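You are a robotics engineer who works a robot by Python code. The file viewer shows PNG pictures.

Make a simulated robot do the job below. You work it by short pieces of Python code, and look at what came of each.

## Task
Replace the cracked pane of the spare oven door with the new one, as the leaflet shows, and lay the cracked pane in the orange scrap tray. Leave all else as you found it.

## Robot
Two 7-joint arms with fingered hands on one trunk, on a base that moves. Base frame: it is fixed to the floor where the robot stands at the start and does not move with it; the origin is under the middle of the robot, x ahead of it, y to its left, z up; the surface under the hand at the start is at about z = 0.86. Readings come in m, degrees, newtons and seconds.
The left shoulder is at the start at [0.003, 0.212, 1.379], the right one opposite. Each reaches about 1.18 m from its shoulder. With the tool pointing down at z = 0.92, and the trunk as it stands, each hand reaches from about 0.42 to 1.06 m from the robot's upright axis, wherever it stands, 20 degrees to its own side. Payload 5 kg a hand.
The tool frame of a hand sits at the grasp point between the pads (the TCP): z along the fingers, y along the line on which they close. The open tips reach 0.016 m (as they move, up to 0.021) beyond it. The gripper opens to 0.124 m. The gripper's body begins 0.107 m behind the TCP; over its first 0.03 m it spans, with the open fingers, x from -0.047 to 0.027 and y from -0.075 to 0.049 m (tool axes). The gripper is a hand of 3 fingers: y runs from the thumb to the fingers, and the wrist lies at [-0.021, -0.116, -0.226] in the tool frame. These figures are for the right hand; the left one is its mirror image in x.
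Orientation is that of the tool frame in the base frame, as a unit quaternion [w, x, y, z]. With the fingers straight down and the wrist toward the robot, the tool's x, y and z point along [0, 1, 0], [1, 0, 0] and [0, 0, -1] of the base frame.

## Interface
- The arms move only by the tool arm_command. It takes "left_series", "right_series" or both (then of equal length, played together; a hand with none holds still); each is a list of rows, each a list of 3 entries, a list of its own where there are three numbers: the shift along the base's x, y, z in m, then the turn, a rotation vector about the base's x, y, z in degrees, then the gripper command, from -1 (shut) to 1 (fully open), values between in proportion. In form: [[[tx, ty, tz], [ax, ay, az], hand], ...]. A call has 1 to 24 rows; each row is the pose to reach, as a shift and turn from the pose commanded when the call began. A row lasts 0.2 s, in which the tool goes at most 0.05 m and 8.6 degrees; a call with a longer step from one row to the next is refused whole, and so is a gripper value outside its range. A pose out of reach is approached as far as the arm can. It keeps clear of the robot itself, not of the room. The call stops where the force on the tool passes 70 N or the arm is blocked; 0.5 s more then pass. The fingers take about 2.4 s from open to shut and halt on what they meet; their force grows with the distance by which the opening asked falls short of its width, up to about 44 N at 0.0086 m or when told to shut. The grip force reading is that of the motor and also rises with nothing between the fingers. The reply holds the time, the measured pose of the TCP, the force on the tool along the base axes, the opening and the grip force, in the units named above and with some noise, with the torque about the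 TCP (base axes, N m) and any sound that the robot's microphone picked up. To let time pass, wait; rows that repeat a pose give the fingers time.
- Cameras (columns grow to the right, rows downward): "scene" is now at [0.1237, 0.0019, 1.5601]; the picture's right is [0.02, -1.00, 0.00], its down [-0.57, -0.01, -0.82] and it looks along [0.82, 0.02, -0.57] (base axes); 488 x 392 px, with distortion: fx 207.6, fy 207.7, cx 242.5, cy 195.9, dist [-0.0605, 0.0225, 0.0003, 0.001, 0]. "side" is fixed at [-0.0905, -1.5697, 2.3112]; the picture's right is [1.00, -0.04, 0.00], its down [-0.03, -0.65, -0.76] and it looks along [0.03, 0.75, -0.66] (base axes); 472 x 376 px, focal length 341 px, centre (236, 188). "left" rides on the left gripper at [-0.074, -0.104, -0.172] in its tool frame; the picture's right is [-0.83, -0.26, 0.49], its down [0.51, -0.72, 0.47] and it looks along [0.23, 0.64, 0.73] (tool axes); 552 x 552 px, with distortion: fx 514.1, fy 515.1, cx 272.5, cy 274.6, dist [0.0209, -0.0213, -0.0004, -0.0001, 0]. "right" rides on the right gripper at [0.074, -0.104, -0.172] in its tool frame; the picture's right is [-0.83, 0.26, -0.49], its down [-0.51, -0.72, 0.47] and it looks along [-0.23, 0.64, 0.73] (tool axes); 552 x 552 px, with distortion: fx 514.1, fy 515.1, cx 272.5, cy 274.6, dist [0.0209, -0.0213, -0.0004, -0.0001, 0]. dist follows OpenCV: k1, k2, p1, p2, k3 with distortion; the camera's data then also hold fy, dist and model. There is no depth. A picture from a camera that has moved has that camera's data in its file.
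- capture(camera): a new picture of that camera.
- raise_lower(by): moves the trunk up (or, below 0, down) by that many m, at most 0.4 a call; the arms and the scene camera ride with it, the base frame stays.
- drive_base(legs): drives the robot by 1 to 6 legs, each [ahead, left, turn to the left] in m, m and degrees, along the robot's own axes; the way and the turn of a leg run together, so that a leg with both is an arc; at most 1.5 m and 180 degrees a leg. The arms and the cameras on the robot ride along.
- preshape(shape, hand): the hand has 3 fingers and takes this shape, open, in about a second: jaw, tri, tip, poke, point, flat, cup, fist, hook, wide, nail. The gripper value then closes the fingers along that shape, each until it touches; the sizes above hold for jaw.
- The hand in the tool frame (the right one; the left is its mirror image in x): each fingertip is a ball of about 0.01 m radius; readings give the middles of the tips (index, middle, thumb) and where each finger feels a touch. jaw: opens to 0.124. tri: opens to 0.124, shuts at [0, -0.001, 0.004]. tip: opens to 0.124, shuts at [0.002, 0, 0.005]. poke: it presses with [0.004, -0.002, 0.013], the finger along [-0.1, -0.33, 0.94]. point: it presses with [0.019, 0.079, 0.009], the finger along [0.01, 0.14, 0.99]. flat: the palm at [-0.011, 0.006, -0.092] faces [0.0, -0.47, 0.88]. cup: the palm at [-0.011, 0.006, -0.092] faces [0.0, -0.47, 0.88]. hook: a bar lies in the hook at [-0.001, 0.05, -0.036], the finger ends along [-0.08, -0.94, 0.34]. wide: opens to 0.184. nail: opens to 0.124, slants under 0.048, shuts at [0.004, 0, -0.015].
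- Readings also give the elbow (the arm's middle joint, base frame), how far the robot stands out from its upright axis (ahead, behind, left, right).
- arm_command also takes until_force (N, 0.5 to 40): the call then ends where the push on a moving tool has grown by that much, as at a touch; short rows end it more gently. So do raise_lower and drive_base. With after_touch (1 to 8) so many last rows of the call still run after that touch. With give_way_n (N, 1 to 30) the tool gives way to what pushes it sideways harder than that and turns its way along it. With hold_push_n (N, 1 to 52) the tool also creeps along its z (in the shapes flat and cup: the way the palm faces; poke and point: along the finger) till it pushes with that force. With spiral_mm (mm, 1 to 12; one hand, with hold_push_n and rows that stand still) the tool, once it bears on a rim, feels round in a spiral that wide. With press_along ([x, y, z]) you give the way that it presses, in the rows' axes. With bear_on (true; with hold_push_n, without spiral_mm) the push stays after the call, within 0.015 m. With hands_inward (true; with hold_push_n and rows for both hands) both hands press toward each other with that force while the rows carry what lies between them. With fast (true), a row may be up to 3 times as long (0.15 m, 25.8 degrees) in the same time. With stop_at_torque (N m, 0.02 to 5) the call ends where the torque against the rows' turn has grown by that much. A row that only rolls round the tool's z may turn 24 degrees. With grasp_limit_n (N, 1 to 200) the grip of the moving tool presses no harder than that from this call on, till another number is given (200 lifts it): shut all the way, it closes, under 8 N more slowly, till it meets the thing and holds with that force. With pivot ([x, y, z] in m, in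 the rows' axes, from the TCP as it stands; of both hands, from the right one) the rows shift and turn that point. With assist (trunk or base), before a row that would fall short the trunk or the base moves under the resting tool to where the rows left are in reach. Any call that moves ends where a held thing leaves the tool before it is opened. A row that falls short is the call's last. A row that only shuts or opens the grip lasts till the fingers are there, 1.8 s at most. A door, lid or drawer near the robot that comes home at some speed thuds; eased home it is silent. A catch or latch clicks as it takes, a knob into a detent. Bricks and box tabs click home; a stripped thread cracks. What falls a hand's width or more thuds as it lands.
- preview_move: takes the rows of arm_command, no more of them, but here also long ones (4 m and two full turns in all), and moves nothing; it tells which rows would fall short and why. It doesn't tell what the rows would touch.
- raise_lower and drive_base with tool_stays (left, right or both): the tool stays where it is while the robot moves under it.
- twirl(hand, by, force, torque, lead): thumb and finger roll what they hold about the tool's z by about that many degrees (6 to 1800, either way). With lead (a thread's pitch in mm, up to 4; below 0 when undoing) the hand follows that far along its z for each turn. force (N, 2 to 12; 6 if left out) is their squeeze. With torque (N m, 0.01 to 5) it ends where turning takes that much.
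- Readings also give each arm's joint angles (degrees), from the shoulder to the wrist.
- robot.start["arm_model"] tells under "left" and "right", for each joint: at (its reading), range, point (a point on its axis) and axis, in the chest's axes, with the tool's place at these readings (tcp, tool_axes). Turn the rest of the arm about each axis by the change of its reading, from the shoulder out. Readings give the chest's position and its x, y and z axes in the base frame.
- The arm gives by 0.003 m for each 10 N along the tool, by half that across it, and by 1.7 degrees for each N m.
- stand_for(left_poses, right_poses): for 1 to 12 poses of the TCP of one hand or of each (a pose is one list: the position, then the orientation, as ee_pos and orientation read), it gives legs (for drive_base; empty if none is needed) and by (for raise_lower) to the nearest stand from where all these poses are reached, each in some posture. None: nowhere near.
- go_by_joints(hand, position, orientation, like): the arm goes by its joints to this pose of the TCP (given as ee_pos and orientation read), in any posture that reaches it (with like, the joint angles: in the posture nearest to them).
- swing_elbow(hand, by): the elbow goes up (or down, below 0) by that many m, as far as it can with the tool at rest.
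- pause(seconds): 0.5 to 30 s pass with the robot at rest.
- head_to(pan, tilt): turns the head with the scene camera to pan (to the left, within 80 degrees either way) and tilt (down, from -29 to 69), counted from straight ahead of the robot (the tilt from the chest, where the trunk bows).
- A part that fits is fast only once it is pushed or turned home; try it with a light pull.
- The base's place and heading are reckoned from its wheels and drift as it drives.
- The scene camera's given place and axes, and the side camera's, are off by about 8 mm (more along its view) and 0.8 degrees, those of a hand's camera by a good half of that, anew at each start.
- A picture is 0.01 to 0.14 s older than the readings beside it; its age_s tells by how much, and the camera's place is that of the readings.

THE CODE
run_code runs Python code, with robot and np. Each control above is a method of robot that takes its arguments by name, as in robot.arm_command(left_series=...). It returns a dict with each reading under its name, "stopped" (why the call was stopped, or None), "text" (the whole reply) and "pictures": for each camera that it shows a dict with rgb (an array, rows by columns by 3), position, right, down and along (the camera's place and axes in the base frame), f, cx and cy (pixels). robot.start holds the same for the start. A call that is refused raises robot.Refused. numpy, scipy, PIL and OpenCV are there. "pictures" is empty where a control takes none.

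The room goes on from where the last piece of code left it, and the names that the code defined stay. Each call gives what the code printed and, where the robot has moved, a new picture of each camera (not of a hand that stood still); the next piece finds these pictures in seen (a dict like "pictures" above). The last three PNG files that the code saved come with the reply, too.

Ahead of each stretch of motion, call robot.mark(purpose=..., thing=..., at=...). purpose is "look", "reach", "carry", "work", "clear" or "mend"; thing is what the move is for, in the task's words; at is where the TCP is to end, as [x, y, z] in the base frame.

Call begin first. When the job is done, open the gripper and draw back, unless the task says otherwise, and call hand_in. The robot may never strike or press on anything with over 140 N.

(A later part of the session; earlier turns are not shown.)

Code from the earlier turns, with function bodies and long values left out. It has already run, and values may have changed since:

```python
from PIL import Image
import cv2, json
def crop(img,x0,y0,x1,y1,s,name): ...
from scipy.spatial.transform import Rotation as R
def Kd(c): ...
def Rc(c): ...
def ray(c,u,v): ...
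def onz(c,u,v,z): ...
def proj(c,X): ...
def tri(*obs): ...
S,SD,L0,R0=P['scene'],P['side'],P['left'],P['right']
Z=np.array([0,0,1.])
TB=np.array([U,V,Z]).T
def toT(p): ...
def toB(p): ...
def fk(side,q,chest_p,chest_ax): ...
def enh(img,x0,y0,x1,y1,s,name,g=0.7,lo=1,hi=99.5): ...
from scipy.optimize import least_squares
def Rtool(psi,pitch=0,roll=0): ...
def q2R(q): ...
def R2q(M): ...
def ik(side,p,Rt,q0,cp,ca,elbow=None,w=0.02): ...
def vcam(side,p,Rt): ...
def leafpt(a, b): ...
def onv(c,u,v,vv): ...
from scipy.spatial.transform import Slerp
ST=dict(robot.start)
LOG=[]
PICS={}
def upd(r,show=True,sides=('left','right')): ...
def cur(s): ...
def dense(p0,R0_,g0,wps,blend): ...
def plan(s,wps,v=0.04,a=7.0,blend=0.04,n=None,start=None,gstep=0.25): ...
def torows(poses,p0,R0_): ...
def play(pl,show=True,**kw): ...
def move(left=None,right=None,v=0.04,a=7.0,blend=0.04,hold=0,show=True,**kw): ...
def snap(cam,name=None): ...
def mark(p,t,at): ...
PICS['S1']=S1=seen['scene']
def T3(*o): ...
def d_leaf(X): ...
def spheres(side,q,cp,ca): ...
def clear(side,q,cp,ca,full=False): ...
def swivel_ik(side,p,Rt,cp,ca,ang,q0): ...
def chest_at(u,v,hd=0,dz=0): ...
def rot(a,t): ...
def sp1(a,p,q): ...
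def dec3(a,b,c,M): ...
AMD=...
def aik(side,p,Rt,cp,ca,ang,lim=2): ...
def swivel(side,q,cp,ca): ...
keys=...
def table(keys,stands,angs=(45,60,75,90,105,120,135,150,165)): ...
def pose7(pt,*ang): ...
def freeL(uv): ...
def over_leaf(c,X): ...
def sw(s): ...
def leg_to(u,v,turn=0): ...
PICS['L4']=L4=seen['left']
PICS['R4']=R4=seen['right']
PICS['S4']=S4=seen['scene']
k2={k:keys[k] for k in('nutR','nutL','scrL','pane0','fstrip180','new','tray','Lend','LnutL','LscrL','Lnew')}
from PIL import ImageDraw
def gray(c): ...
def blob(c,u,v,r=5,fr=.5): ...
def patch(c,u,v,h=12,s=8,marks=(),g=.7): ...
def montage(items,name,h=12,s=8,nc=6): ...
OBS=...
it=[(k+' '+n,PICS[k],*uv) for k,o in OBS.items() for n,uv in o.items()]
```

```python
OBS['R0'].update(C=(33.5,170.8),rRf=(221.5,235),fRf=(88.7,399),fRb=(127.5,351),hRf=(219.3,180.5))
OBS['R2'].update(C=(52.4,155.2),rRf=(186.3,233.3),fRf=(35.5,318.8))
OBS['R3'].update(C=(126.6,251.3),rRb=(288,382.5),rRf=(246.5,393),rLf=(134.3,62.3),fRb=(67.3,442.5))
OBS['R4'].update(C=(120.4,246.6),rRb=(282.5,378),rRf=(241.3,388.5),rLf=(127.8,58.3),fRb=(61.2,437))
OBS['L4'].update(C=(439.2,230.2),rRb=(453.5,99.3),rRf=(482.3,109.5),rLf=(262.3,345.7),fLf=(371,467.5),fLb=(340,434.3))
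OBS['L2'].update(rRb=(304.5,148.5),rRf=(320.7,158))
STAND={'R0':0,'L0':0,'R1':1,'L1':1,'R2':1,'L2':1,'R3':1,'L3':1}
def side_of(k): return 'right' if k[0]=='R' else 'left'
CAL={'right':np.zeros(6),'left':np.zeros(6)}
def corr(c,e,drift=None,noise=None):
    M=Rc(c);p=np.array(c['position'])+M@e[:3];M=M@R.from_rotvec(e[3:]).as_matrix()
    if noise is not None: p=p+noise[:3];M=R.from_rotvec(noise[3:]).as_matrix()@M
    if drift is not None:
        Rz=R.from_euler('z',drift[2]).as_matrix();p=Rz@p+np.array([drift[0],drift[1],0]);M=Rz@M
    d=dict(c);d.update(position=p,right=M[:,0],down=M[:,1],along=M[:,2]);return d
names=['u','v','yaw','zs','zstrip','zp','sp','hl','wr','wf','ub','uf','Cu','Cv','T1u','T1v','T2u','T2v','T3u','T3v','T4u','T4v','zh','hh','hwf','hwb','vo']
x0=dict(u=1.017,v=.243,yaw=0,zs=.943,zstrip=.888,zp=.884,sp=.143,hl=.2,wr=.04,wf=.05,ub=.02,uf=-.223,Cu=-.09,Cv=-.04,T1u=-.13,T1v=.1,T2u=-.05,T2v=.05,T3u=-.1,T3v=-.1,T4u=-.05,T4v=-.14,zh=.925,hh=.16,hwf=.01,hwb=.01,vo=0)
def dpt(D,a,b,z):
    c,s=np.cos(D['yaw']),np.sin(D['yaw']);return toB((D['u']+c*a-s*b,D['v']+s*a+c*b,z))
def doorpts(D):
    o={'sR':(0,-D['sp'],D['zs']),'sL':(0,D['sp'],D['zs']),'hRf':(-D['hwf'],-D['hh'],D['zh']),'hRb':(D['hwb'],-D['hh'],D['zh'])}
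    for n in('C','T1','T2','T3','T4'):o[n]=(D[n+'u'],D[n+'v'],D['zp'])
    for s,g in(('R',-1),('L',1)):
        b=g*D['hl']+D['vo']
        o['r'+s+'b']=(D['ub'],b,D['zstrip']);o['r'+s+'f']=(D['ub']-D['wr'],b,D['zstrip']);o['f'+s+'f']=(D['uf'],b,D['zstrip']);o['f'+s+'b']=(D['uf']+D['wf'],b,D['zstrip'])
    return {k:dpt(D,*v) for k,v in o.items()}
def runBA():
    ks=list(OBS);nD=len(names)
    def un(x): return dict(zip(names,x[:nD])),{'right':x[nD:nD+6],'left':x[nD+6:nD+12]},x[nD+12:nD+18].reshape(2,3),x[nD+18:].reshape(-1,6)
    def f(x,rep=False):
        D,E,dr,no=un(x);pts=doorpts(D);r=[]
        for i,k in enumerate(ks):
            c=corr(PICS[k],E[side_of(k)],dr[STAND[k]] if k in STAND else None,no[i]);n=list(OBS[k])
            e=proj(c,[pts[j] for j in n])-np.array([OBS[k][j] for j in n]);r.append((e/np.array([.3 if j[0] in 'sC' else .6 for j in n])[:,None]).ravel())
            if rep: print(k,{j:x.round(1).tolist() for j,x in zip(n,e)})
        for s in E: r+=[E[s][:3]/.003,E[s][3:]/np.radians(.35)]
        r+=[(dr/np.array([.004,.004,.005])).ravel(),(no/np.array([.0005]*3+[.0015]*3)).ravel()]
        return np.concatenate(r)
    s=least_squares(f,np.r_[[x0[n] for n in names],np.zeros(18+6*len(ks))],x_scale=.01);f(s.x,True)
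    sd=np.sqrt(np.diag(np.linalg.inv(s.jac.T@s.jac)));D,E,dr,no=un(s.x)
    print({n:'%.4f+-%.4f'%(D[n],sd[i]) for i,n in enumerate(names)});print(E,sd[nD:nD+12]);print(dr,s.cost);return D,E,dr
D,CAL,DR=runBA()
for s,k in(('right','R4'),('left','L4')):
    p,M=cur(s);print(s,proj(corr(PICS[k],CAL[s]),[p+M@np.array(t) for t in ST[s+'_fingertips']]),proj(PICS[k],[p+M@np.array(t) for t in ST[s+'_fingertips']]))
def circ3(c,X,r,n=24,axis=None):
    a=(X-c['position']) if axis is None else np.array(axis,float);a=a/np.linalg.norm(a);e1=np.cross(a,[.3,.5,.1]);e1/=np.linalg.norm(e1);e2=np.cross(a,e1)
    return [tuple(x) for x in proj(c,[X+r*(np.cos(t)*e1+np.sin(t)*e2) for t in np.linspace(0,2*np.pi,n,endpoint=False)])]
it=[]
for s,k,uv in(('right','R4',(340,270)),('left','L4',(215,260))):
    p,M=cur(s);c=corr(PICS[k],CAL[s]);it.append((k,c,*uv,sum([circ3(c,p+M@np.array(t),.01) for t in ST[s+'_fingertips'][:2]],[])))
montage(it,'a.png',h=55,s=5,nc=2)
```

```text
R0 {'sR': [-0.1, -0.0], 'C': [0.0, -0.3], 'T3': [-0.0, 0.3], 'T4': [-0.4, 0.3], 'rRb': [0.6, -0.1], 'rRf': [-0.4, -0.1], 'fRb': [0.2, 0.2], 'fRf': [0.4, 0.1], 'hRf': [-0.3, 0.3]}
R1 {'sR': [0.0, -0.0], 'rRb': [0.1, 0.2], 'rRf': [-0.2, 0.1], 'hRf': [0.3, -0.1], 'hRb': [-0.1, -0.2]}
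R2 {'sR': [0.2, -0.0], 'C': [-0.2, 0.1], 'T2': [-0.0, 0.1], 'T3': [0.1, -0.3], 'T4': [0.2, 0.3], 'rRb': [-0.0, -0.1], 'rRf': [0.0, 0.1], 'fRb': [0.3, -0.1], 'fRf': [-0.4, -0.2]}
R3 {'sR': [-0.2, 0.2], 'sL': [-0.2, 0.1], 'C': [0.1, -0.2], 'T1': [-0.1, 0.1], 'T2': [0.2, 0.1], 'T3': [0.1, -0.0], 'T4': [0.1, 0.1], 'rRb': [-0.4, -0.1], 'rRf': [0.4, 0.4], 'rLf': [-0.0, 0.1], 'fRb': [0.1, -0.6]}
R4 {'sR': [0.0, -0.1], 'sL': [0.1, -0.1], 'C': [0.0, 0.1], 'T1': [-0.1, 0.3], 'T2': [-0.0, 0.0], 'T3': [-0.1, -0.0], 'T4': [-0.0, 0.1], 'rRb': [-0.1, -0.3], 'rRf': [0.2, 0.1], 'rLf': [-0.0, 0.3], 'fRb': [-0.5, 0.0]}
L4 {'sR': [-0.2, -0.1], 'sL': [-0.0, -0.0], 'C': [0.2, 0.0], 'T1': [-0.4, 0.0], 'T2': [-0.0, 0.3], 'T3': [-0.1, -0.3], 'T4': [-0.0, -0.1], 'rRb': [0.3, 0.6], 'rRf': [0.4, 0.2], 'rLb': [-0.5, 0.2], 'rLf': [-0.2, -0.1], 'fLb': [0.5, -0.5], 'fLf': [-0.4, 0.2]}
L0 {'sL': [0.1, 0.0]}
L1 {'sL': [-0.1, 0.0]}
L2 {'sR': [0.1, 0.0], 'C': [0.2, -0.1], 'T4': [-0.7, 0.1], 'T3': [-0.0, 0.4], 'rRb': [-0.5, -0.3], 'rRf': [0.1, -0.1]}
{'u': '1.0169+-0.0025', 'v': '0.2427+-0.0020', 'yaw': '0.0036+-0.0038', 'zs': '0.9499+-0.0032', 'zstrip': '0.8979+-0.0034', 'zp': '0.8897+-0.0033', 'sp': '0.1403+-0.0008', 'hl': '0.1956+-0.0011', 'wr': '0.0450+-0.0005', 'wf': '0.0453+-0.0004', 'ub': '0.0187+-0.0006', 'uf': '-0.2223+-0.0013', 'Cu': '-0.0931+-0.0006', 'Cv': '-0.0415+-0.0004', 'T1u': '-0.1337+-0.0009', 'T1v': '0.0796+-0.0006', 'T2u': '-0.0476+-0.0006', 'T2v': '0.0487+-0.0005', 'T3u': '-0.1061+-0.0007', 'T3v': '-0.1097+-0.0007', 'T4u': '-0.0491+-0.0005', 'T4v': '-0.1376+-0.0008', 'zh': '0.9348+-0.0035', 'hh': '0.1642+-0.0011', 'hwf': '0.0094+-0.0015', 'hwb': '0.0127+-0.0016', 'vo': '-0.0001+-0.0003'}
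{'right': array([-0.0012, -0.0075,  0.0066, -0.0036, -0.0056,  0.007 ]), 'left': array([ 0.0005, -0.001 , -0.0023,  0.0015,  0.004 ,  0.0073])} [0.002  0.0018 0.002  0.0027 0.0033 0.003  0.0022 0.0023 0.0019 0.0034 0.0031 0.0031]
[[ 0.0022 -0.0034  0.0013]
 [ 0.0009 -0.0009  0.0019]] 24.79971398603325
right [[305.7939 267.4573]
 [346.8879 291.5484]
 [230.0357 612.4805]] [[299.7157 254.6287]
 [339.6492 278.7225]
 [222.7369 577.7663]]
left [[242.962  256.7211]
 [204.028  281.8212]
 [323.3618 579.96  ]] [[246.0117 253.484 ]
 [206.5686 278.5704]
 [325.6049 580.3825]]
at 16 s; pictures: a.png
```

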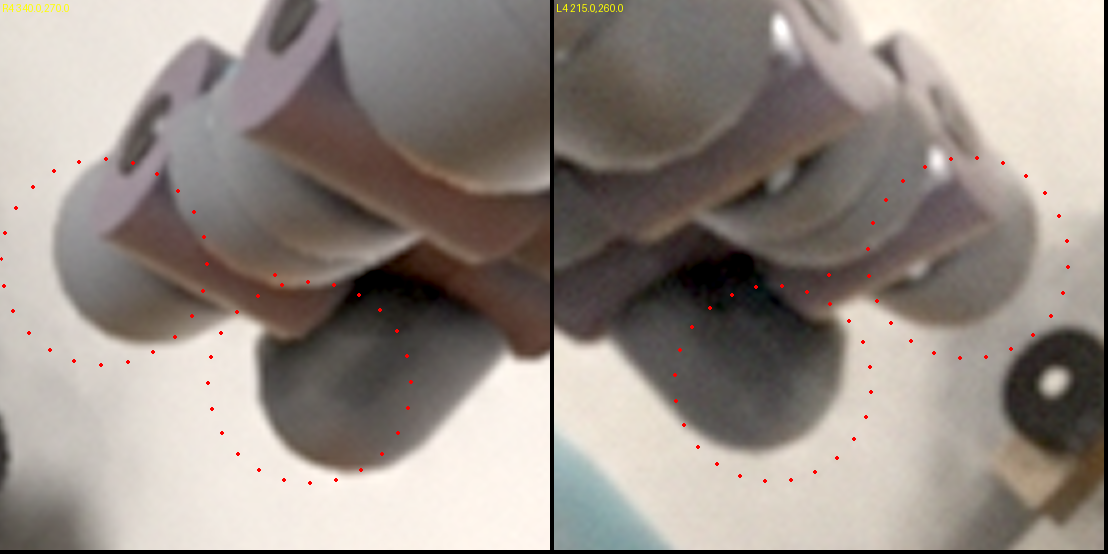

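```python
def CC(k):
    c=PICS[k];return corr(c,CAL[side_of(k)],DR[STAND[k]] if k in STAND else None)
def grid(c,x0,y0,x1,y1,s,name,pts=(),g=.7,step=10,lo=.5,hi=99.5):
    a=c['rgb'][y0:y1,x0:x1].astype(float);l,h=np.percentile(a,lo),np.percentile(a,hi);a=np.clip((a-l)/(h-l),0,1)**g*255
    im=Image.fromarray(a.astype(np.uint8)).resize(((x1-x0)*s,(y1-y0)*s),Image.BICUBIC);d=ImageDraw.Draw(im)
    for x in range((x0//step+1)*step,x1,step): X=(x-x0+.5)*s;d.line([X,0,X,6],fill='cyan');d.text((X-8,7),str(x),fill='cyan')
    for y in range((y0//step+1)*step,y1,step): Y=(y-y0+.5)*s;d.line([0,Y,6,Y],fill='cyan');d.text((8,Y-5),str(y),fill='cyan')
    for m in pts:
        X,Y=(m[0]-x0+.5)*s-.5,(m[1]-y0+.5)*s-.5;d.ellipse([X-1.2,Y-1.2,X+1.2,Y+1.2],fill=m[2] if len(m)>2 else 'red')
    im.save(name)
def vline(c,a,b,z0,z1,col='red',st=.005): return [(*x,col) for x in proj(c,[dpt(D,a,b,z) for z in np.arange(z0,z1+1e-6,st)])]
c=CC('R1');zs=D['zstrip']
pts=vline(c,D['ub'],-D['hl'],zs-.04,zs)+vline(c,D['ub']-.045,-D['hl'],zs-.04,zs)+vline(c,D['ub']-.035,-D['hl'],zs-.04,zs,'lime')+vline(c,-D['hwf'],-D['hh'],D['zh']-.015,D['zh'])+vline(c,0,-D['sp'],zs,D['zs'],'blue')
for z in(D['zs']-.0,D['zh']+.002):pts+=[(*x,'yellow') for x in circ3(c,dpt(D,0,-D['sp'],z),.012,axis=Z)]
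pts+=[(*x,'yellow') for x in circ3(c,dpt(D,0,-D['sp'],zs),.010,axis=Z)]
grid(c,0,0,120,150,8,'a.png',pts)
c=CC('R0');pts=vline(c,D['uf'],-D['hl'],zs-.04,zs)+vline(c,D['uf']+.045,-D['hl'],zs-.04,zs)+vline(c,D['uf']+.0187,-D['sp'],zs,zs+.015,'blue')
for z in(zs,zs+.010):pts+=[(*x,'yellow') for x in circ3(c,dpt(D,D['uf']+.0187,-D['sp'],z),.009,axis=Z)]
grid(c,0,290,150,430,7,'b.png',pts)
grid(CC('R4'),0,0,200,100,6,'c.png')
```

```text
at 16 s; pictures: a.png, b.png, c.png
```

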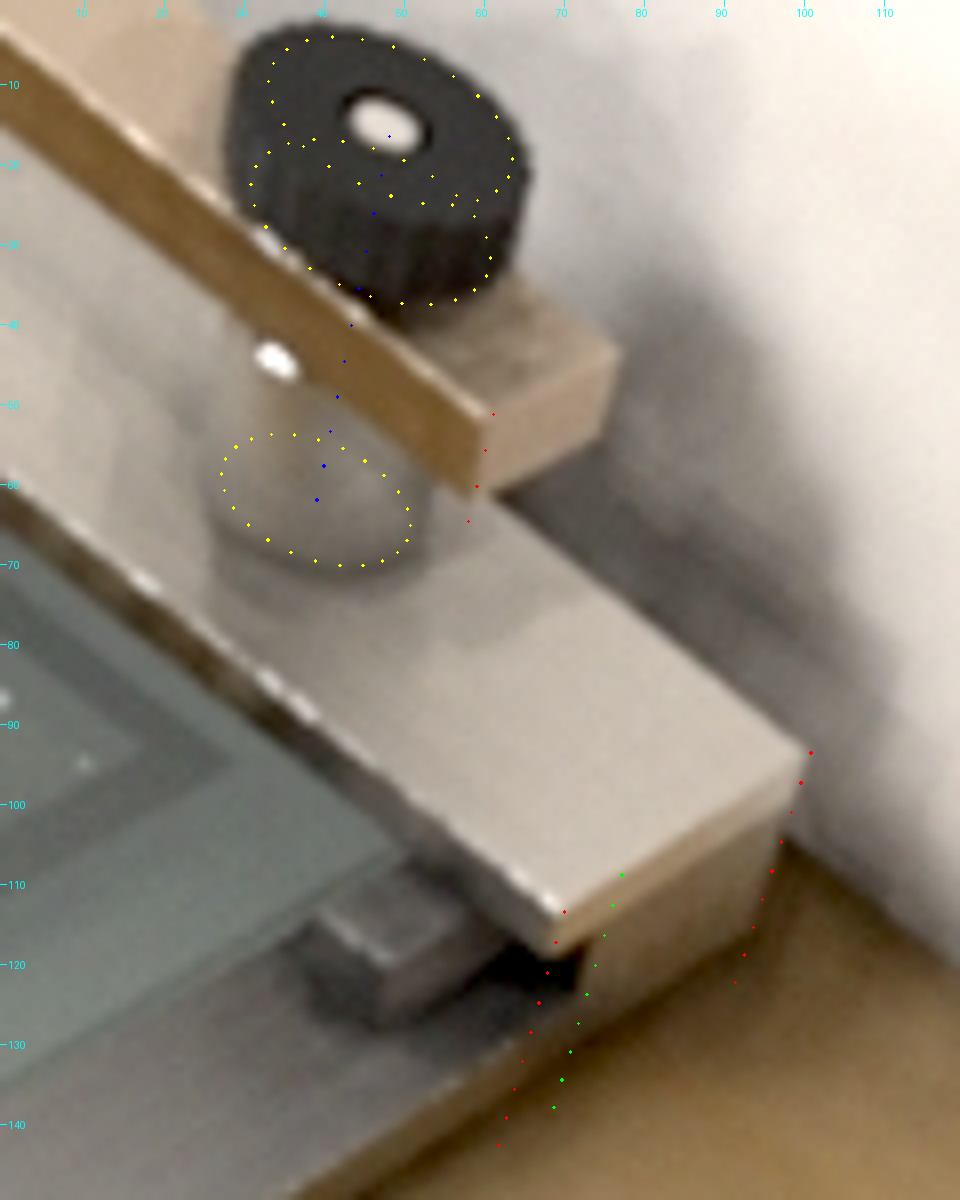

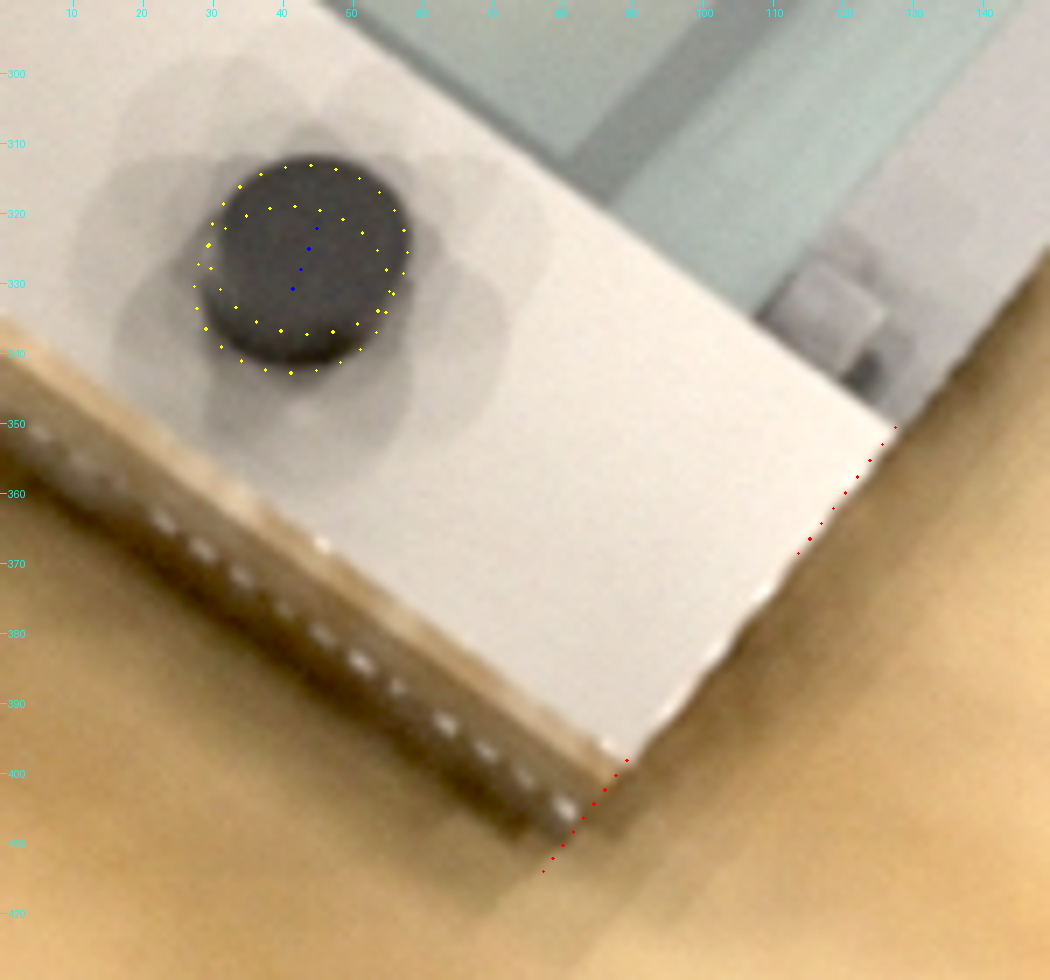

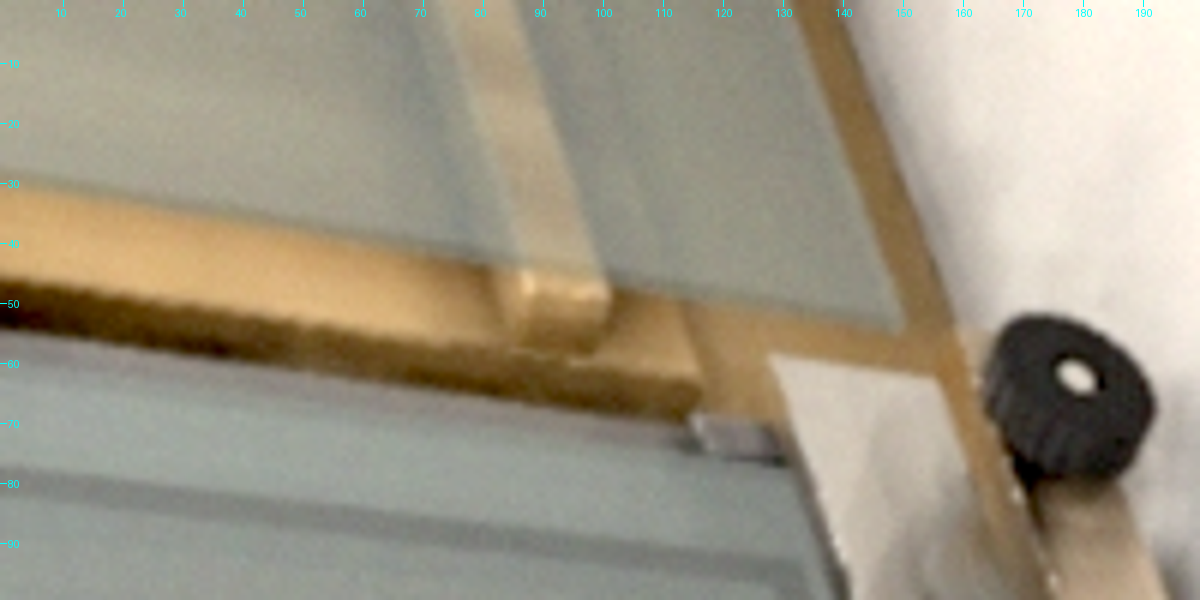

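```python
c=CC('L4');grid(c,215,310,420,552,5,'a.png',hi=90)
grid(CC('R3'),0,0,200,100,6,'b.png')
grid(S4,290,200,440,360,7,'c.png')
print('pane far right',T3((CC('R4'),150,54.5),(CC('L4'),240,342.5)))
for z in(.86,.87):
    print(z,'table/wall',toT(onz(CC('R1'),110,112.5,z)),toT(onz(CC('R1'),280,250,z)),toT(onz(CC('R4'),300,421,z)),toT(onz(CC('R4'),150,29,z)),toT(onz(CC('L4'),470,92,z)),toT(onz(CC('L4'),226,354,z)))
    print(' left',[toT(onz(CC('L0'),*uv,z)) for uv in[(248,440),(221,170)]])
print('table RR corner',T3((CC('R1'),282.5,251.5),(CC('R2'),331,369),(CC('L3'),391,14)))
```

```text
pane far right (array([1.0232, 0.4572, 0.8925]), [0.0002, 0.0002])
0.86 table/wall [1.0619 0.0437 0.86  ] [ 1.0616 -0.1868  0.86  ] [1.0648 0.0088 0.86  ] [1.0589 0.5463 0.86  ] [1.0583 0.0031 0.86  ] [1.0549 0.4873 0.86  ]
 left [array([0.6239, 0.6422, 0.86  ]), array([1.0179, 0.6457, 0.86  ])]
0.87 table/wall [1.0519 0.0394 0.87  ] [ 1.0517 -0.1853  0.87  ] [1.0577 0.0079 0.87  ] [1.0519 0.5329 0.87  ] [1.0496 0.0101 0.87  ] [1.0463 0.4851 0.87  ]
 left [array([0.6199, 0.6364, 0.87  ]), array([1.0049, 0.6398, 0.87  ])]
table RR corner (array([ 1.0299, -0.1863,  0.8908]), [0.0016, 0.0034, 0.005])
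at 16 s; pictures: a.png, b.png, c.png
```

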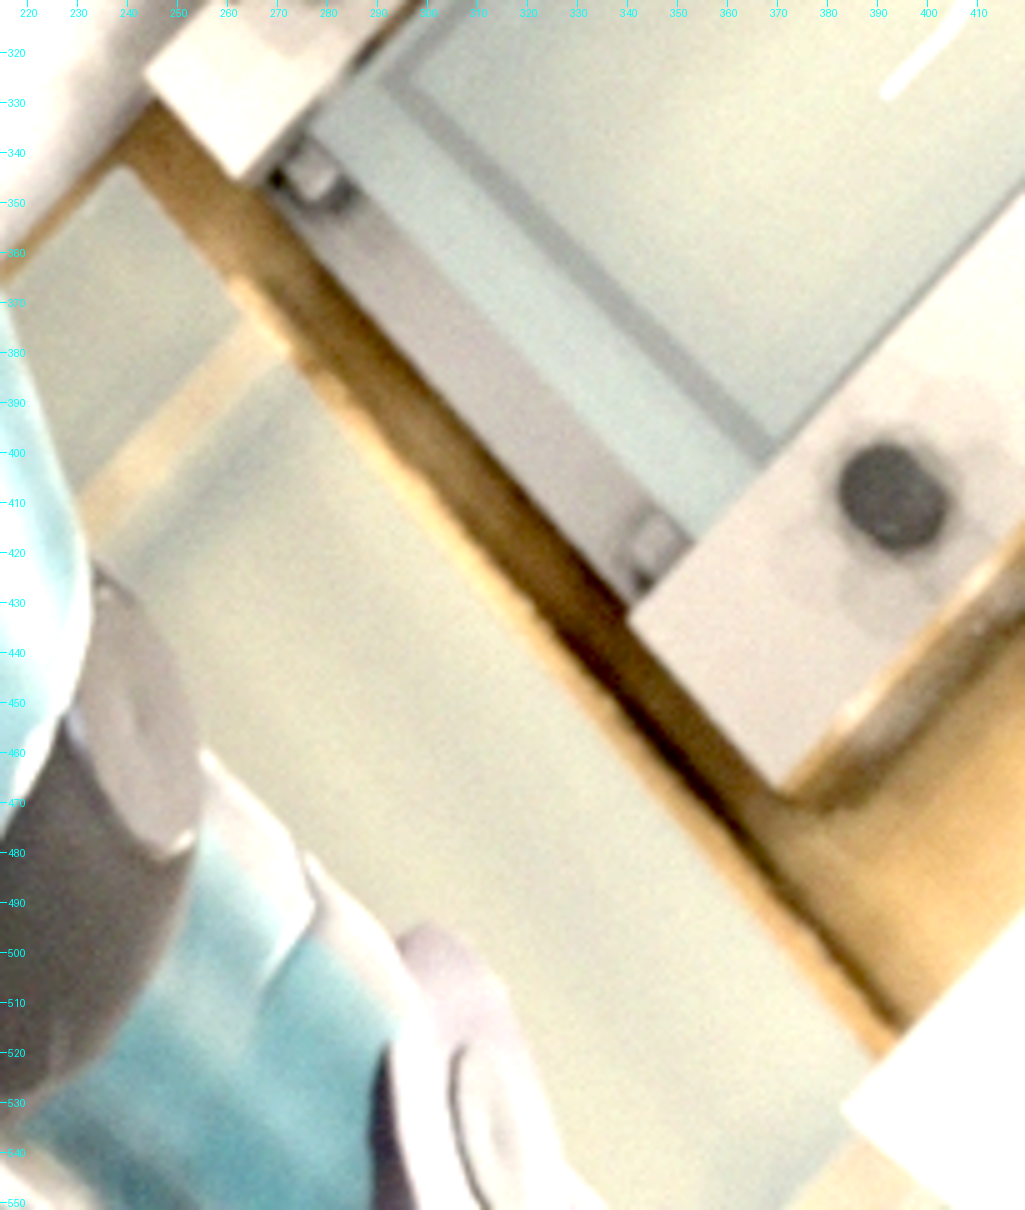

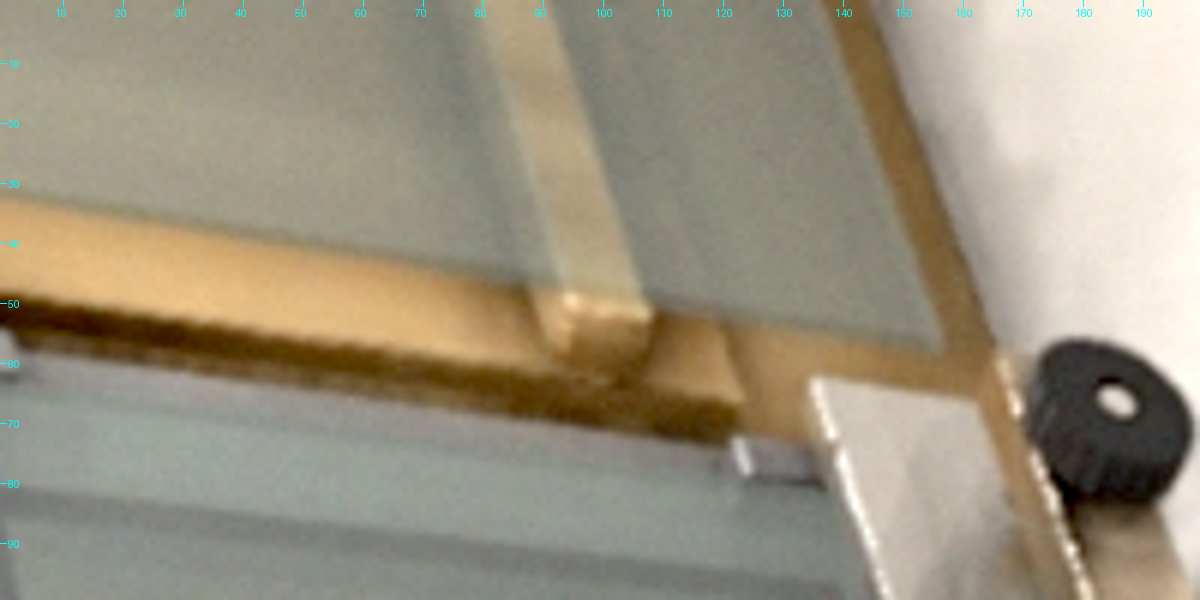

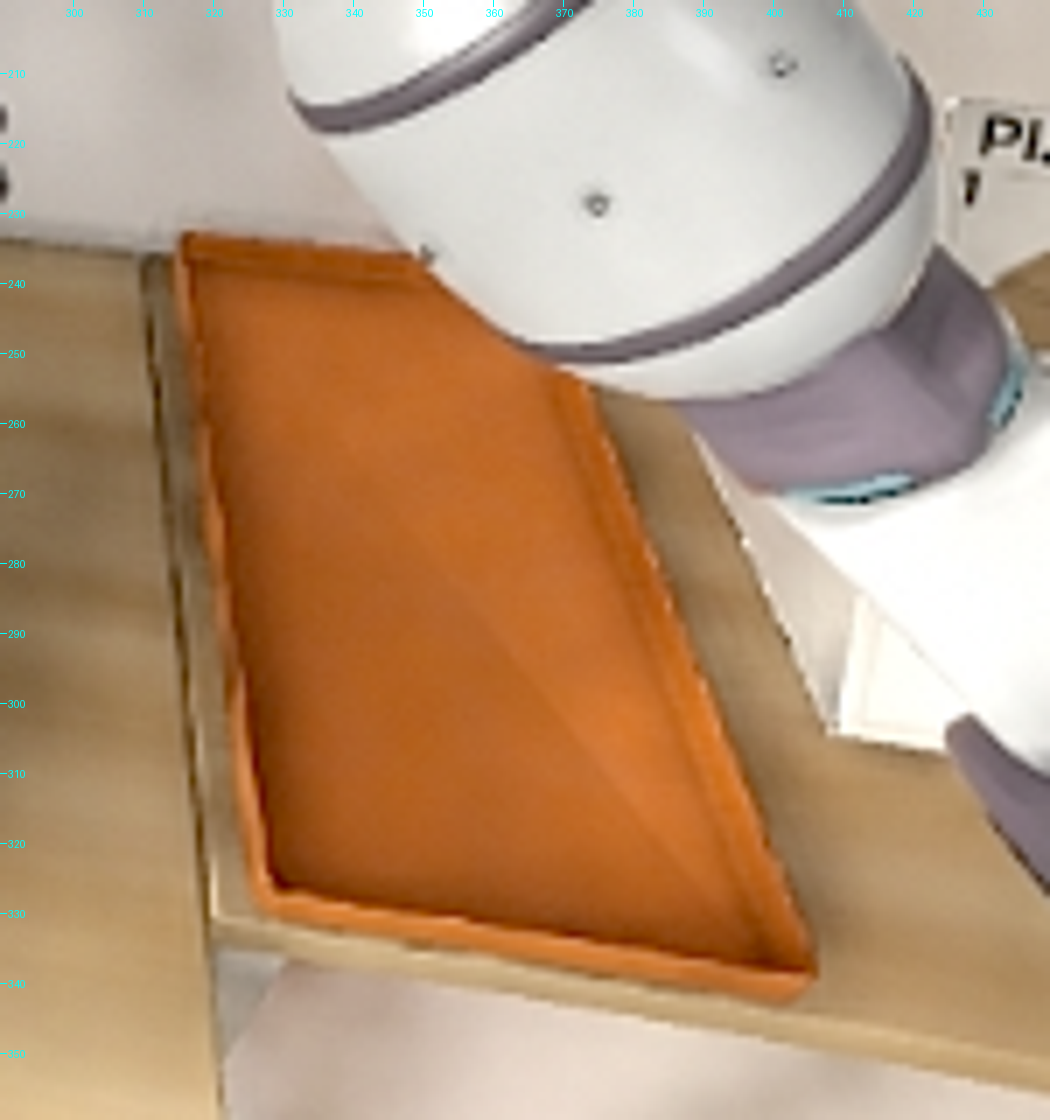

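```python
WALLU=1.054;WALLV=0.642
keys={'pull':('right',(1.02,.243,.925),(0,-25)),'nutR':('right',(.987,.102,.94),65),'nutL':('right',(.987,.383,.94),65),'handle':('right',(.987,.243,.925),0),'rstrip':('right',(.983,.243,.89),0),
 'scrR':('right',(.783,.102,.90),100),'scrL':('right',(.783,.383,.90),100),'fstrip':('right',(.787,.243,.89),180),'pane':('right',(.885,.243,.885),0),'pane180':('right',(.885,.243,.885),180),'new':('right',(.853,.535,.875),90),
 'tray+':('right',(.87,-.32,.87),90),'tray-':('right',(.87,-.32,.87),-90),'lay':('right',(.72,-.12,.87),90),'small':('right',(.96,-.1,.87),65),'Lend':('left',(.885,.425,.885),-90),'Lobs':('left',(.724,.407,1.214),-20)}
table(keys,[(.24,.03,15),(.24,.0,10),(.24,.05,8)],(25,45,60,75,90,100,110,120))
print(Rtool(0,-25)[:,2]@TB)
cp,ca=chest_at(.24,.03,15)
for k,(s,pt,psi) in keys.items():
    print(k,[q.round().tolist() for q in aik(s,toB(pt),Rtool(*np.atleast_1d(psi)),cp,ca,95 if s=='right' else 50) if q[5]<0])
sd=snap('side');grid(sd,320,170,420,250,10,'a.png');grid(S1,200,220,260,300,10,'b.png')
```

```text
stand 0.24 0.03 15 (25, 45, 60, 75, 90, 100, 110, 120)
  pull      -0.014  0.011  0.015  0.015  0.015  0.015  0.015  0.015
  nutR       0.017  0.016  0.014  0.012  0.011  0.010  0.010  0.010
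  nutL       0.000  0.012  0.010  0.009  0.008  0.008  0.008  0.008
  handle     0.005  0.007  0.007  0.007  0.007  0.007  0.007  0.007
  rstrip     0.006  0.011  0.011  0.011  0.011  0.011  0.011  0.011
  scrR       0.041  0.049  0.049  0.049  0.049  0.049  0.049  0.029
  scrL      -0.017  0.009  0.020  0.040  0.048  0.048  0.048  0.028
  fstrip       -      -    0.055  0.070  0.071  0.071  0.072  0.048
  pane      -0.043 -0.012 -0.000  0.011  0.024  0.025  0.026  0.025
  pane180      -      -   -0.025 -0.025 -0.025 -0.024 -0.023 -0.022
  new       -0.050 -0.040 -0.023  0.019  0.047  0.047  0.047  0.047
  tray+      0.107    -      -      -      -      -      -      -  
  tray-        -      -      -      -    0.085  0.085  0.085  0.085
  lay          -      -      -      -      -      -    0.124    -  
  small      0.044  0.044  0.044  0.044  0.044  0.044  0.044  0.044
  Lend      -0.018  0.012  0.019  0.019  0.019  0.020  0.020  0.021
  Lobs       0.065 -0.026 -0.074 -0.103 -0.109 -0.101 -0.082 -0.054
stand 0.24 0.0 10 (25, 45, 60, 75, 90, 100, 110, 120)
  pull      -0.018  0.006  0.015  0.015  0.015  0.015  0.015  0.015
  nutR       0.017  0.016  0.013  0.012  0.011  0.010  0.010  0.010
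  nutL      -0.012  0.012  0.011  0.010  0.009  0.009  0.009  0.009
  handle    -0.001  0.007  0.007  0.007  0.007  0.007  0.007  0.007
  rstrip     0.002  0.011  0.011  0.011  0.011  0.011  0.011  0.011
  scrR       0.045  0.049  0.049  0.049  0.049  0.049  0.049  0.032
  scrL      -0.026  0.001  0.011  0.032  0.048  0.048  0.048  0.045
  fstrip       -    0.026  0.043  0.065  0.071  0.072  0.073  0.066
  pane      -0.046 -0.016 -0.005  0.005  0.020  0.025  0.026  0.027
  pane180      -   -0.024 -0.024 -0.024 -0.023 -0.023 -0.022 -0.021
  new       -0.052 -0.051 -0.029  0.007  0.038  0.045  0.047  0.047
  tray+      0.105  0.102  0.101  0.101  0.103  0.105  0.109  0.111
  tray-        -      -      -      -    0.085  0.085  0.085  0.085
  lay          -      -      -    0.124  0.124  0.124  0.124  0.124
  small      0.044  0.044  0.044  0.044  0.044  0.044  0.044  0.044
  Lend      -0.025  0.006  0.019  0.019  0.019  0.020  0.020  0.021
  Lobs       0.077 -0.011 -0.058 -0.085 -0.090 -0.082 -0.063    -  
stand 0.24 0.05 8 (25, 45, 60, 75, 90, 100, 110, 120)
  pull      -0.023 -0.001  0.012  0.015  0.015  0.015  0.015  0.015
  nutR       0.017  0.017  0.015  0.013  0.012  0.012  0.011  0.012
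  nutL      -0.019  0.013  0.011  0.010  0.009  0.009  0.009  0.009
  handle    -0.009  0.007  0.007  0.007  0.007  0.007  0.007  0.007
  rstrip    -0.008  0.011  0.011  0.011  0.011  0.011  0.011  0.011
  scrR       0.037  0.049  0.049  0.049  0.049  0.049  0.049  0.049
  scrL      -0.030 -0.003  0.007  0.027  0.048  0.048  0.048  0.039
  fstrip       -      -    0.037  0.061  0.071  0.072  0.073  0.059
  pane      -0.052 -0.024 -0.011 -0.001  0.018  0.023  0.026  0.027
  pane180      -      -   -0.024 -0.024 -0.024 -0.023 -0.022 -0.021
  new       -0.044 -0.056 -0.040  0.006  0.047  0.047  0.047  0.047
  tray+      0.108  0.105  0.104  0.105  0.107  0.109  0.111  0.108
  tray-        -      -      -    0.085  0.085  0.085  0.085  0.085
  lay          -      -      -      -    0.124  0.124  0.124  0.124
  small      0.044  0.044  0.044  0.044  0.044  0.044  0.044  0.044
  Lend      -0.003  0.019  0.019  0.004 -0.008 -0.010 -0.005  0.005
  Lobs         -   -0.052 -0.103 -0.133 -0.139 -0.130 -0.111    -  
[ 0.4226 -0.     -0.9063]
pull [[79.0, 32.0, -102.0, 93.0, 10.0, -81.0, 108.0]]
nutR [[80.0, 56.0, -92.0, 95.0, 79.0, -38.0, 0.0]]
nutL [[86.0, 25.0, -98.0, 72.0, 76.0, -38.0, 13.0]]
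handle [[84.0, 33.0, -100.0, 91.0, 40.0, -74.0, 96.0]]
rstrip [[82.0, 32.0, -100.0, 89.0, 38.0, -73.0, 97.0]]
scrR [[73.0, 60.0, -93.0, 112.0, 88.0, -39.0, -30.0]]
scrL [[83.0, 27.0, -102.0, 90.0, 86.0, -36.0, -14.0]]
fstrip [[82.0, 26.0, -100.0, 78.0, 117.0, -81.0, -109.0]]
pane [[82.0, 32.0, -104.0, 101.0, 35.0, -80.0, 108.0]]
pane180 [[82.0, 21.0, -98.0, 59.0, 117.0, -89.0, -121.0]]
new [[82.0, 6.0, -102.0, 58.0, 96.0, -35.0, -19.0]]
tray+ [[-20.0, 74.0, 6.0, 93.0, 113.0, -59.0, -81.0]]
tray- [[32.0, 75.0, -52.0, 109.0, 48.0, -103.0, 149.0]]
lay [[-15.0, 75.0, -9.0, 123.0, 86.0, -42.0, -44.0]]
small [[48.0, 72.0, -64.0, 97.0, 88.0, -36.0, -25.0]]
Lend [[63.0, 17.0, -49.0, 51.0, 84.0, -91.0, -92.0]]
Lobs [[59.0, 41.0, -32.0, 119.0, 68.0, -92.0, 10.0]]
at 16 s; pictures: a.png, b.png
```

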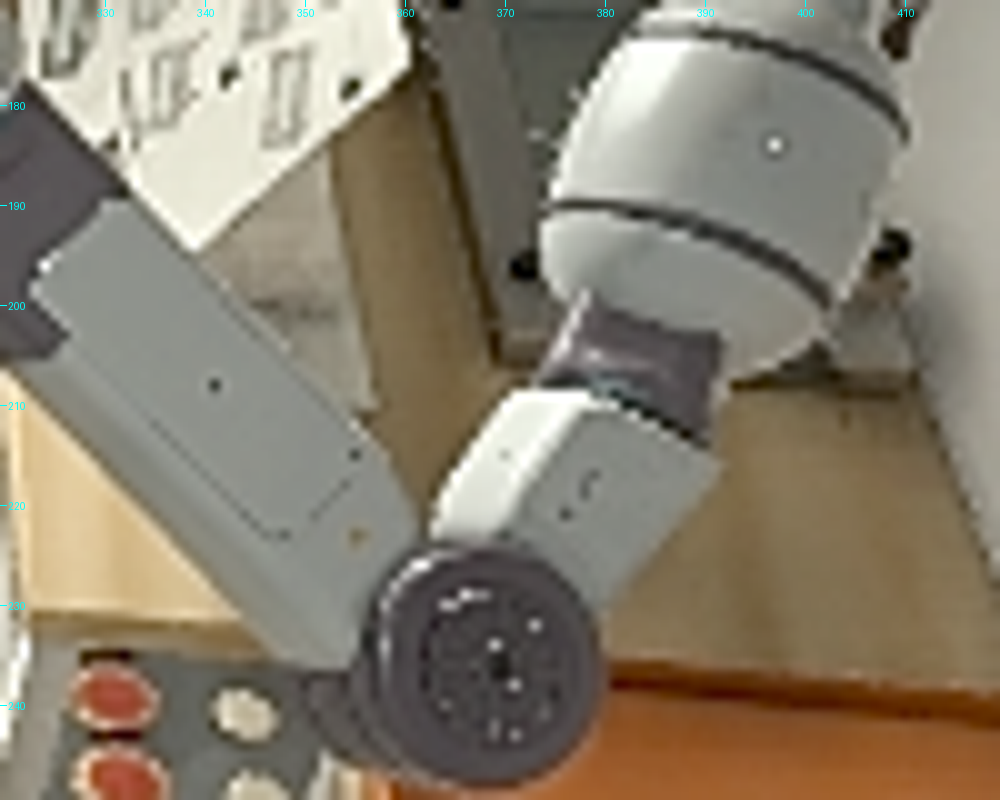

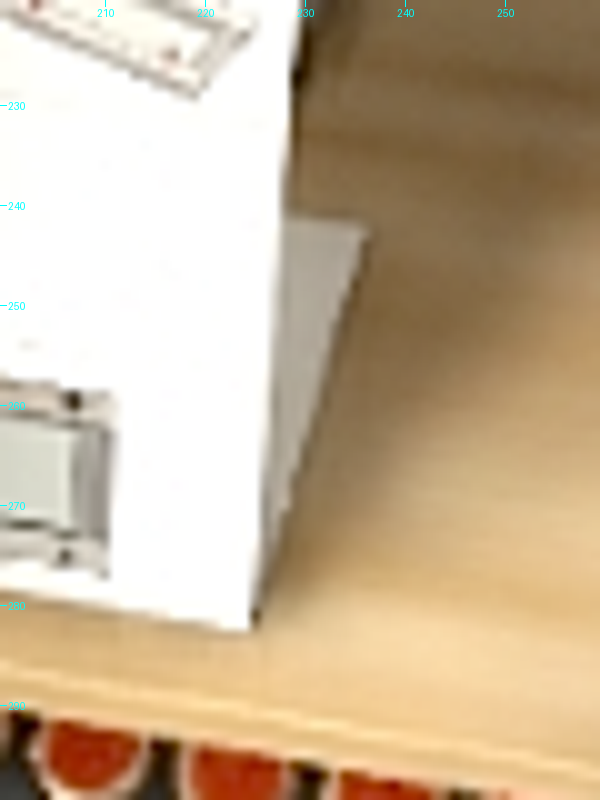

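```python
def simik(side,q,poses,chests,W=None):
    q=np.array(q,float);out=[];rg=AMD[side]['rg'];W=np.ones(7) if W is None else W
    for (p,M),(cp,ca) in zip(poses,chests):
        for it in range(4):
            t,T,pts,axs=fk(side,q,cp,ca);e=np.r_[p-t,R.from_matrix(M@T.T).as_rotvec()]
            J=np.vstack([np.cross(axs,t-pts).T,axs.T])*W
            q=np.clip(q+np.degrees(W*(J.T@np.linalg.solve(J@J.T+1e-6*np.eye(6),e))),rg[:,0],rg[:,1])
        out.append(q.copy())
    return out
def lin(a,b,n=20):
    sl=Slerp([0,1],R.from_matrix([a[1],b[1]]));return [(a[0]+(b[0]-a[0])*t,sl(t).as_matrix()) for t in np.linspace(0,1,n)]
for i in range(len(LOG)-1):
    a,b=LOG[i],LOG[i+1]
    for s in('left','right'):
        ch=[(c[0],c[1].T) for c in lin((np.array(a['chest position']),np.array(a['chest axes']).T),(np.array(b['chest position']),np.array(b['chest axes']).T))]
        q=simik(s,a[s+'_joint angles'],lin((np.array(a[s+'_ee_pos']),q2R(a[s+'_orientation'])),(np.array(b[s+'_ee_pos']),q2R(b[s+'_orientation']))),ch)[-1]
        print(i,s,q.round(),np.round(b[s+'_joint angles']),round(swivel(s,q,*ch[-1])),round(swivel(s,b[s+'_joint angles'],*ch[-1])))
a=ST;cb=chest_at(.238,.02,12)
ch=[(c[0],c[1].T) for c in lin((np.array(a['chest position']),np.array(a['chest axes']).T),(cb[0],cb[1].T))]
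for s in('left','right'):
    qs=simik(s,a[s+'_joint angles'],[cur(s)]*20,ch);print(s,qs[-1].round(),swivel(s,qs[-1],*cb),clear(s,qs[-1],*cb,full=True))
```

```text
0 left [ 50.  54. -11. 116.  73. -98.   7.] [ 50.  54. -11. 116.  73. -97.   7.] 46 47
0 right [ 64.  24. -37. 101.  40. -97.  28.] [ 64.  24. -37. 102.  39. -98.  28.] 44 43
1 left [ 34.  59.  -2. 121.  74. -90.   5.] [ 34.  58.  -2. 121.  74. -91.   5.] 51 51
1 right [ 72.  10. -41.  61.  50. -75.  -8.] [ 72.  10. -41.  61.  50. -75.  -8.] 41 40
2 left [ 34.  58.  -1. 121.  74. -91.   5.] [  36.   37.   11.  122.   61. -112.   -4.] 51 25
2 right [ 72.  10. -41.  62.  50. -75.  -8.] [ 72.  10. -41.  62.  50. -75.  -8.] 40 40
3 left [  37.   37.   11.  122.   61. -112.   -4.] [  37.   37.   11.  122.   61. -112.   -4.] 25 25
3 right [ 52.  31. -35. 115.  52. -90.  12.] [ 52.  32. -36. 115.  52. -89.  13.] 45 46
left [  48.   26.  -10.  119.   56. -111.   -0.] 25.830199297892637 {'leaf': (0.153, 'palm'), 'rear': (0.269, 'palm'), 'left': (0.063, 'upper'), 'shelf': (0.141, 'palm')}
right [ 38.  52. -19. 123.  60. -84.  14.] 54.06969520780611 {'leaf': (0.151, 'cam'), 'rear': (0.119, 'palm'), 'left': (0.6, 'palm'), 'shelf': (0.065, 'wrist')}
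at 16 s; pictures: none, as the robot has not moved
```

```python
def chest(): return np.array(ST['chest position']),np.array(ST['chest axes'])
def check(s,wps,q0=None,start=None,v=.03,a=5,blend=.04,quiet=False):
    pl=plan(s,wps,v,a,blend,start=start);ch=chest()
    qs=simik(s,ST[s+'_joint angles'] if q0 is None else q0,[x[:2] for x in pl],[ch]*len(pl))
    cl=[clear(s,q,*ch,full=True) for q in qs];rg=AMD[s]['rg'];Q=np.array(qs)
    mn={k:min(c[k] for c in cl) for k in cl[0]};lim=np.minimum(Q-rg[:,0],rg[:,1]-Q).min(0)
    if not quiet: print('check',s,mn,'margin',lim.round().tolist(),'swivel',round(swivel(s,qs[-1],*ch)),'q',qs[-1].round().tolist())
    return qs[-1],pl[-1][:2]
mark('reach','oven door',cur('right')[0])
r=upd(robot.drive_base(legs=[leg_to(.241,.02,12.5)],tool_stays='both'));print(toT([*ST['robot x, y, heading'][:2],0]),ST['robot x, y, heading'],sw('left'),sw('right'))
print(clear('left',ST['left_joint angles'],*chest(),full=True))
for ang in(80,90,100):
    for q in aik('right',*cur('right'),*chest(),ang):
        if q[5]<0: print(ang,q.round(),toT(fk('right',q,*chest())[2][3]));check('right',[(toB((1.0,.243,1.0)),Rtool(0,-25)),(toB((1.02,.243,.925)),None)],q0=q)
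```

```text
t 19.1 stopped: None {}
  left T [0.725  0.4059 1.2141] F [-0.6 -0.  -1.2] w 0.1238 gf 0.1 q [48.0, 25.8, -10.0, 118.9, 56.0, -110.6, -0.8] elb [0.374 0.521 1.076]
  right T [ 0.8792 -0.0068  1.1197] F [ 0.7 -0.4  0.1] w 0.1235 gf 0.1 q [38.1, 51.8, -20.0, 122.2, 59.7, -84.2, 14.2] elb [ 0.628 -0.45   1.134]
[0.2299 0.0187 0.    ] [0.2297, -0.0215, 12.0] 26.1 54.1
{'leaf': (0.153, 'palm'), 'rear': (0.268, 'palm'), 'left': (0.065, 'upper'), 'shelf': (0.14, 'palm')}
80 [ 66.  69. -59. 122.  68. -63.  25.] [ 0.6498 -0.5145  1.2935]
check right {'leaf': (0.01, 'fore'), 'rear': (0.015, 'palm'), 'left': (0.3, 'cam'), 'shelf': (0.065, 'wrist')} margin [104.0, 48.0, 77.0, 22.0, 100.0, 28.0, 87.0] swivel 64 q [57.0, 25.0, -70.0, 89.0, -7.0, -81.0, 85.0]
90 [ 90.  72. -87. 122.  70. -55.  29.] [ 0.655  -0.5197  1.36  ]
check right {'leaf': (0.038, 'fore'), 'rear': (0.015, 'palm'), 'left': (0.3, 'cam'), 'shelf': (0.062, 'fore')} margin [80.0, 50.0, 56.0, 22.0, 98.0, 28.0, 73.0] swivel 84 q [72.0, 27.0, -91.0, 89.0, 4.0, -81.0, 99.0]
100 [ 115.   70. -116.  122.   72.  -46.   32.] [ 0.6586 -0.5133  1.4264]
check right {'leaf': (0.048, 'wrist'), 'rear': (0.015, 'palm'), 'left': (0.3, 'cam'), 'shelf': (0.045, 'fore')} margin [56.0, 48.0, 31.0, 22.0, 96.0, 31.0, 59.0] swivel 102 q [85.0, 25.0, -110.0, 89.0, 14.0, -79.0, 113.0]
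at 19 s; pictures: scene, side
```

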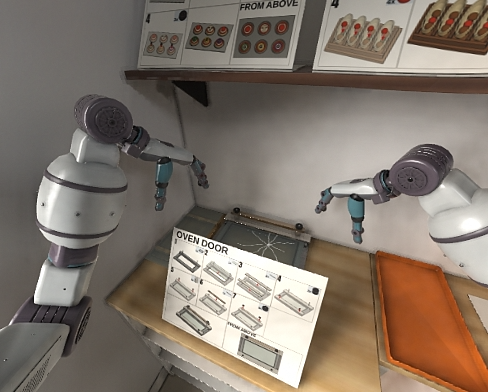

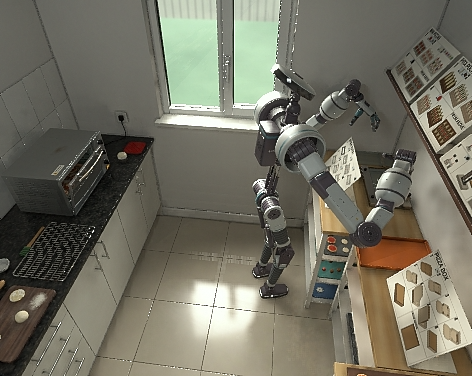

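```python
def handsph(s,q,ch):
    X,r,nm=spheres(s,q,*ch);t,T,_,_=fk(s,q,*ch);tips=np.array(ST[s+'_fingertips'])
    ex=[t+T@(x+np.array([0,0,dz])) for x in tips for dz in(0,-.03,-.06)]
    return np.vstack([X,toT(np.array(ex))]),np.r_[r,[.015]*9],nm+['finger']*9
def armarm(qL,qR):
    a,ra,na=handsph('left',qL,chest());b,rb,nb=handsph('right',qR,chest())
    d=np.linalg.norm(a[:,None]-b[None],axis=2)-ra[:,None]-rb[None];i,j=np.unravel_index(d.argmin(),d.shape);return round(float(d.min()),3),na[i],nb[j]
q95=[q for q in aik('right',*cur('right'),*chest(),96) if q[5]<0][0]
Mp=Rtool(0,20);print(toT(Mp[:,2]))
tip=np.array([-.004,.04,.008])
pH=toB((.858,.243,.935))-Mp@tip;print(toT(pH))
qR,_=check('right',[(toB((.86,.16,1.03)),Rtool(10,15)),(pH,Mp,0.0)],q0=q95)
qR2,_=check('right',[(pH+toB((-.05,0,-.035)),Mp)],q0=qR,start=(pH,Mp))
pL=toB((.715,.43,1.225))
qL,_=check('left',[(pL,Rtool(-20))]);print(armarm(qL,qR),armarm(qL,qR2),armarm(ST['left_joint angles'],qR))
print(toT(fk('right',q95,*chest())[2][3]))
```

```text
[-0.342  -0.     -0.9397]
[0.8231 0.247  0.9562]
check right {'leaf': (0.045, 'wrist'), 'rear': (0.111, 'palm'), 'left': (0.296, 'cam'), 'shelf': (0.037, 'upper')} margin [64.0, 52.0, 41.0, 22.0, 94.0, 39.0, 72.0] swivel 99 q [92.0, 29.0, -105.0, 100.0, 65.0, -76.0, 100.0]
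check right {'leaf': (-0.015, 'wrist'), 'rear': (0.15, 'palm'), 'left': (0.296, 'cam'), 'shelf': (0.08, 'upper')} margin [78.0, 50.0, 40.0, 39.0, 100.0, 38.0, 65.0] swivel 98 q [89.0, 27.0, -107.0, 105.0, 61.0, -77.0, 107.0]
check left {'leaf': (0.157, 'palm'), 'rear': (0.273, 'palm'), 'left': (0.053, 'upper'), 'shelf': (0.138, 'palm')} margin [114.0, 50.0, 138.0, 25.0, 106.0, 3.0, 170.0] swivel 26 q [49.0, 27.0, -8.0, 118.0, 58.0, -112.0, -2.0]
(0.062, 'finger', 'cam') (0.095, 'finger', 'cam') (0.037, 'finger', 'cam')
[ 0.6574 -0.5172  1.4   ]
at 19 s; pictures: none, as the robot has not moved
```

```python
Mp=Rtool(0,28);tip=np.array([-.004,.03,.008]);gP=-.35
pH=toB((.86,.243,.93))-Mp@tip
wp=[(toB((.86,.16,1.03)),Rtool(10,20)),(pH,Mp,gP)]
qR,_=check('right',wp,q0=q95);qR2,_=check('right',[(pH+toB((-.05,0,-.03)),Mp)],q0=qR,start=(pH,Mp));print(armarm(ST['left_joint angles'],qR),armarm(ST['left_joint angles'],qR2))
mark('reach','oven door',pH)
upd(robot.swing_elbow(hand='right',by=0.265),sides=('right',));print(sw('right'))
if 88<sw('right')<104:
    move(right=wp);print(ST['right_fingertips'],sw('right'))
    PICS['L5']=snap('left');PICS['R5']=snap('right')
```

```text
check right {'leaf': (0.086, 'wrist'), 'rear': (0.105, 'palm'), 'left': (0.296, 'cam'), 'shelf': (0.032, 'upper')} margin [64.0, 51.0, 41.0, 22.0, 89.0, 41.0, 81.0] swivel 99 q [92.0, 28.0, -105.0, 94.0, 75.0, -73.0, 91.0]
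check right {'leaf': (0.028, 'wrist'), 'rear': (0.13, 'palm'), 'left': (0.296, 'cam'), 'shelf': (0.081, 'upper')} margin [78.0, 51.0, 41.0, 45.0, 90.0, 42.0, 74.0] swivel 99 q [90.0, 28.0, -106.0, 99.0, 71.0, -73.0, 98.0]
(0.046, 'finger', 'cam') (0.063, 'finger', 'cam')
t 22.7 stopped: None {}
  right T [ 0.8789 -0.0063  1.12  ] F [ 0.2 -0.3 -0.5] w 0.1235 gf 0.1 q [104.0, 71.4, -102.3, 122.4, 71.2, -50.6, 30.7] elb [ 0.659 -0.519  1.396]
95.0
t 25.7 stopped: None {}
  right T [0.8361 0.2457 0.9516] F [-0.3  0.7  1.2] w 0.0467 gf 0.1 q [90.8, 28.4, -103.0, 93.8, 73.9, -74.8, 91.4] elb [ 0.794 -0.199  1.326]
[[0.008, 0.0327, 0.0054], [-0.0151, 0.0319, 0.0047], [0.0003, -0.0351, 0.0038]] 97.7
at 26 s; pictures: scene, right, side
```

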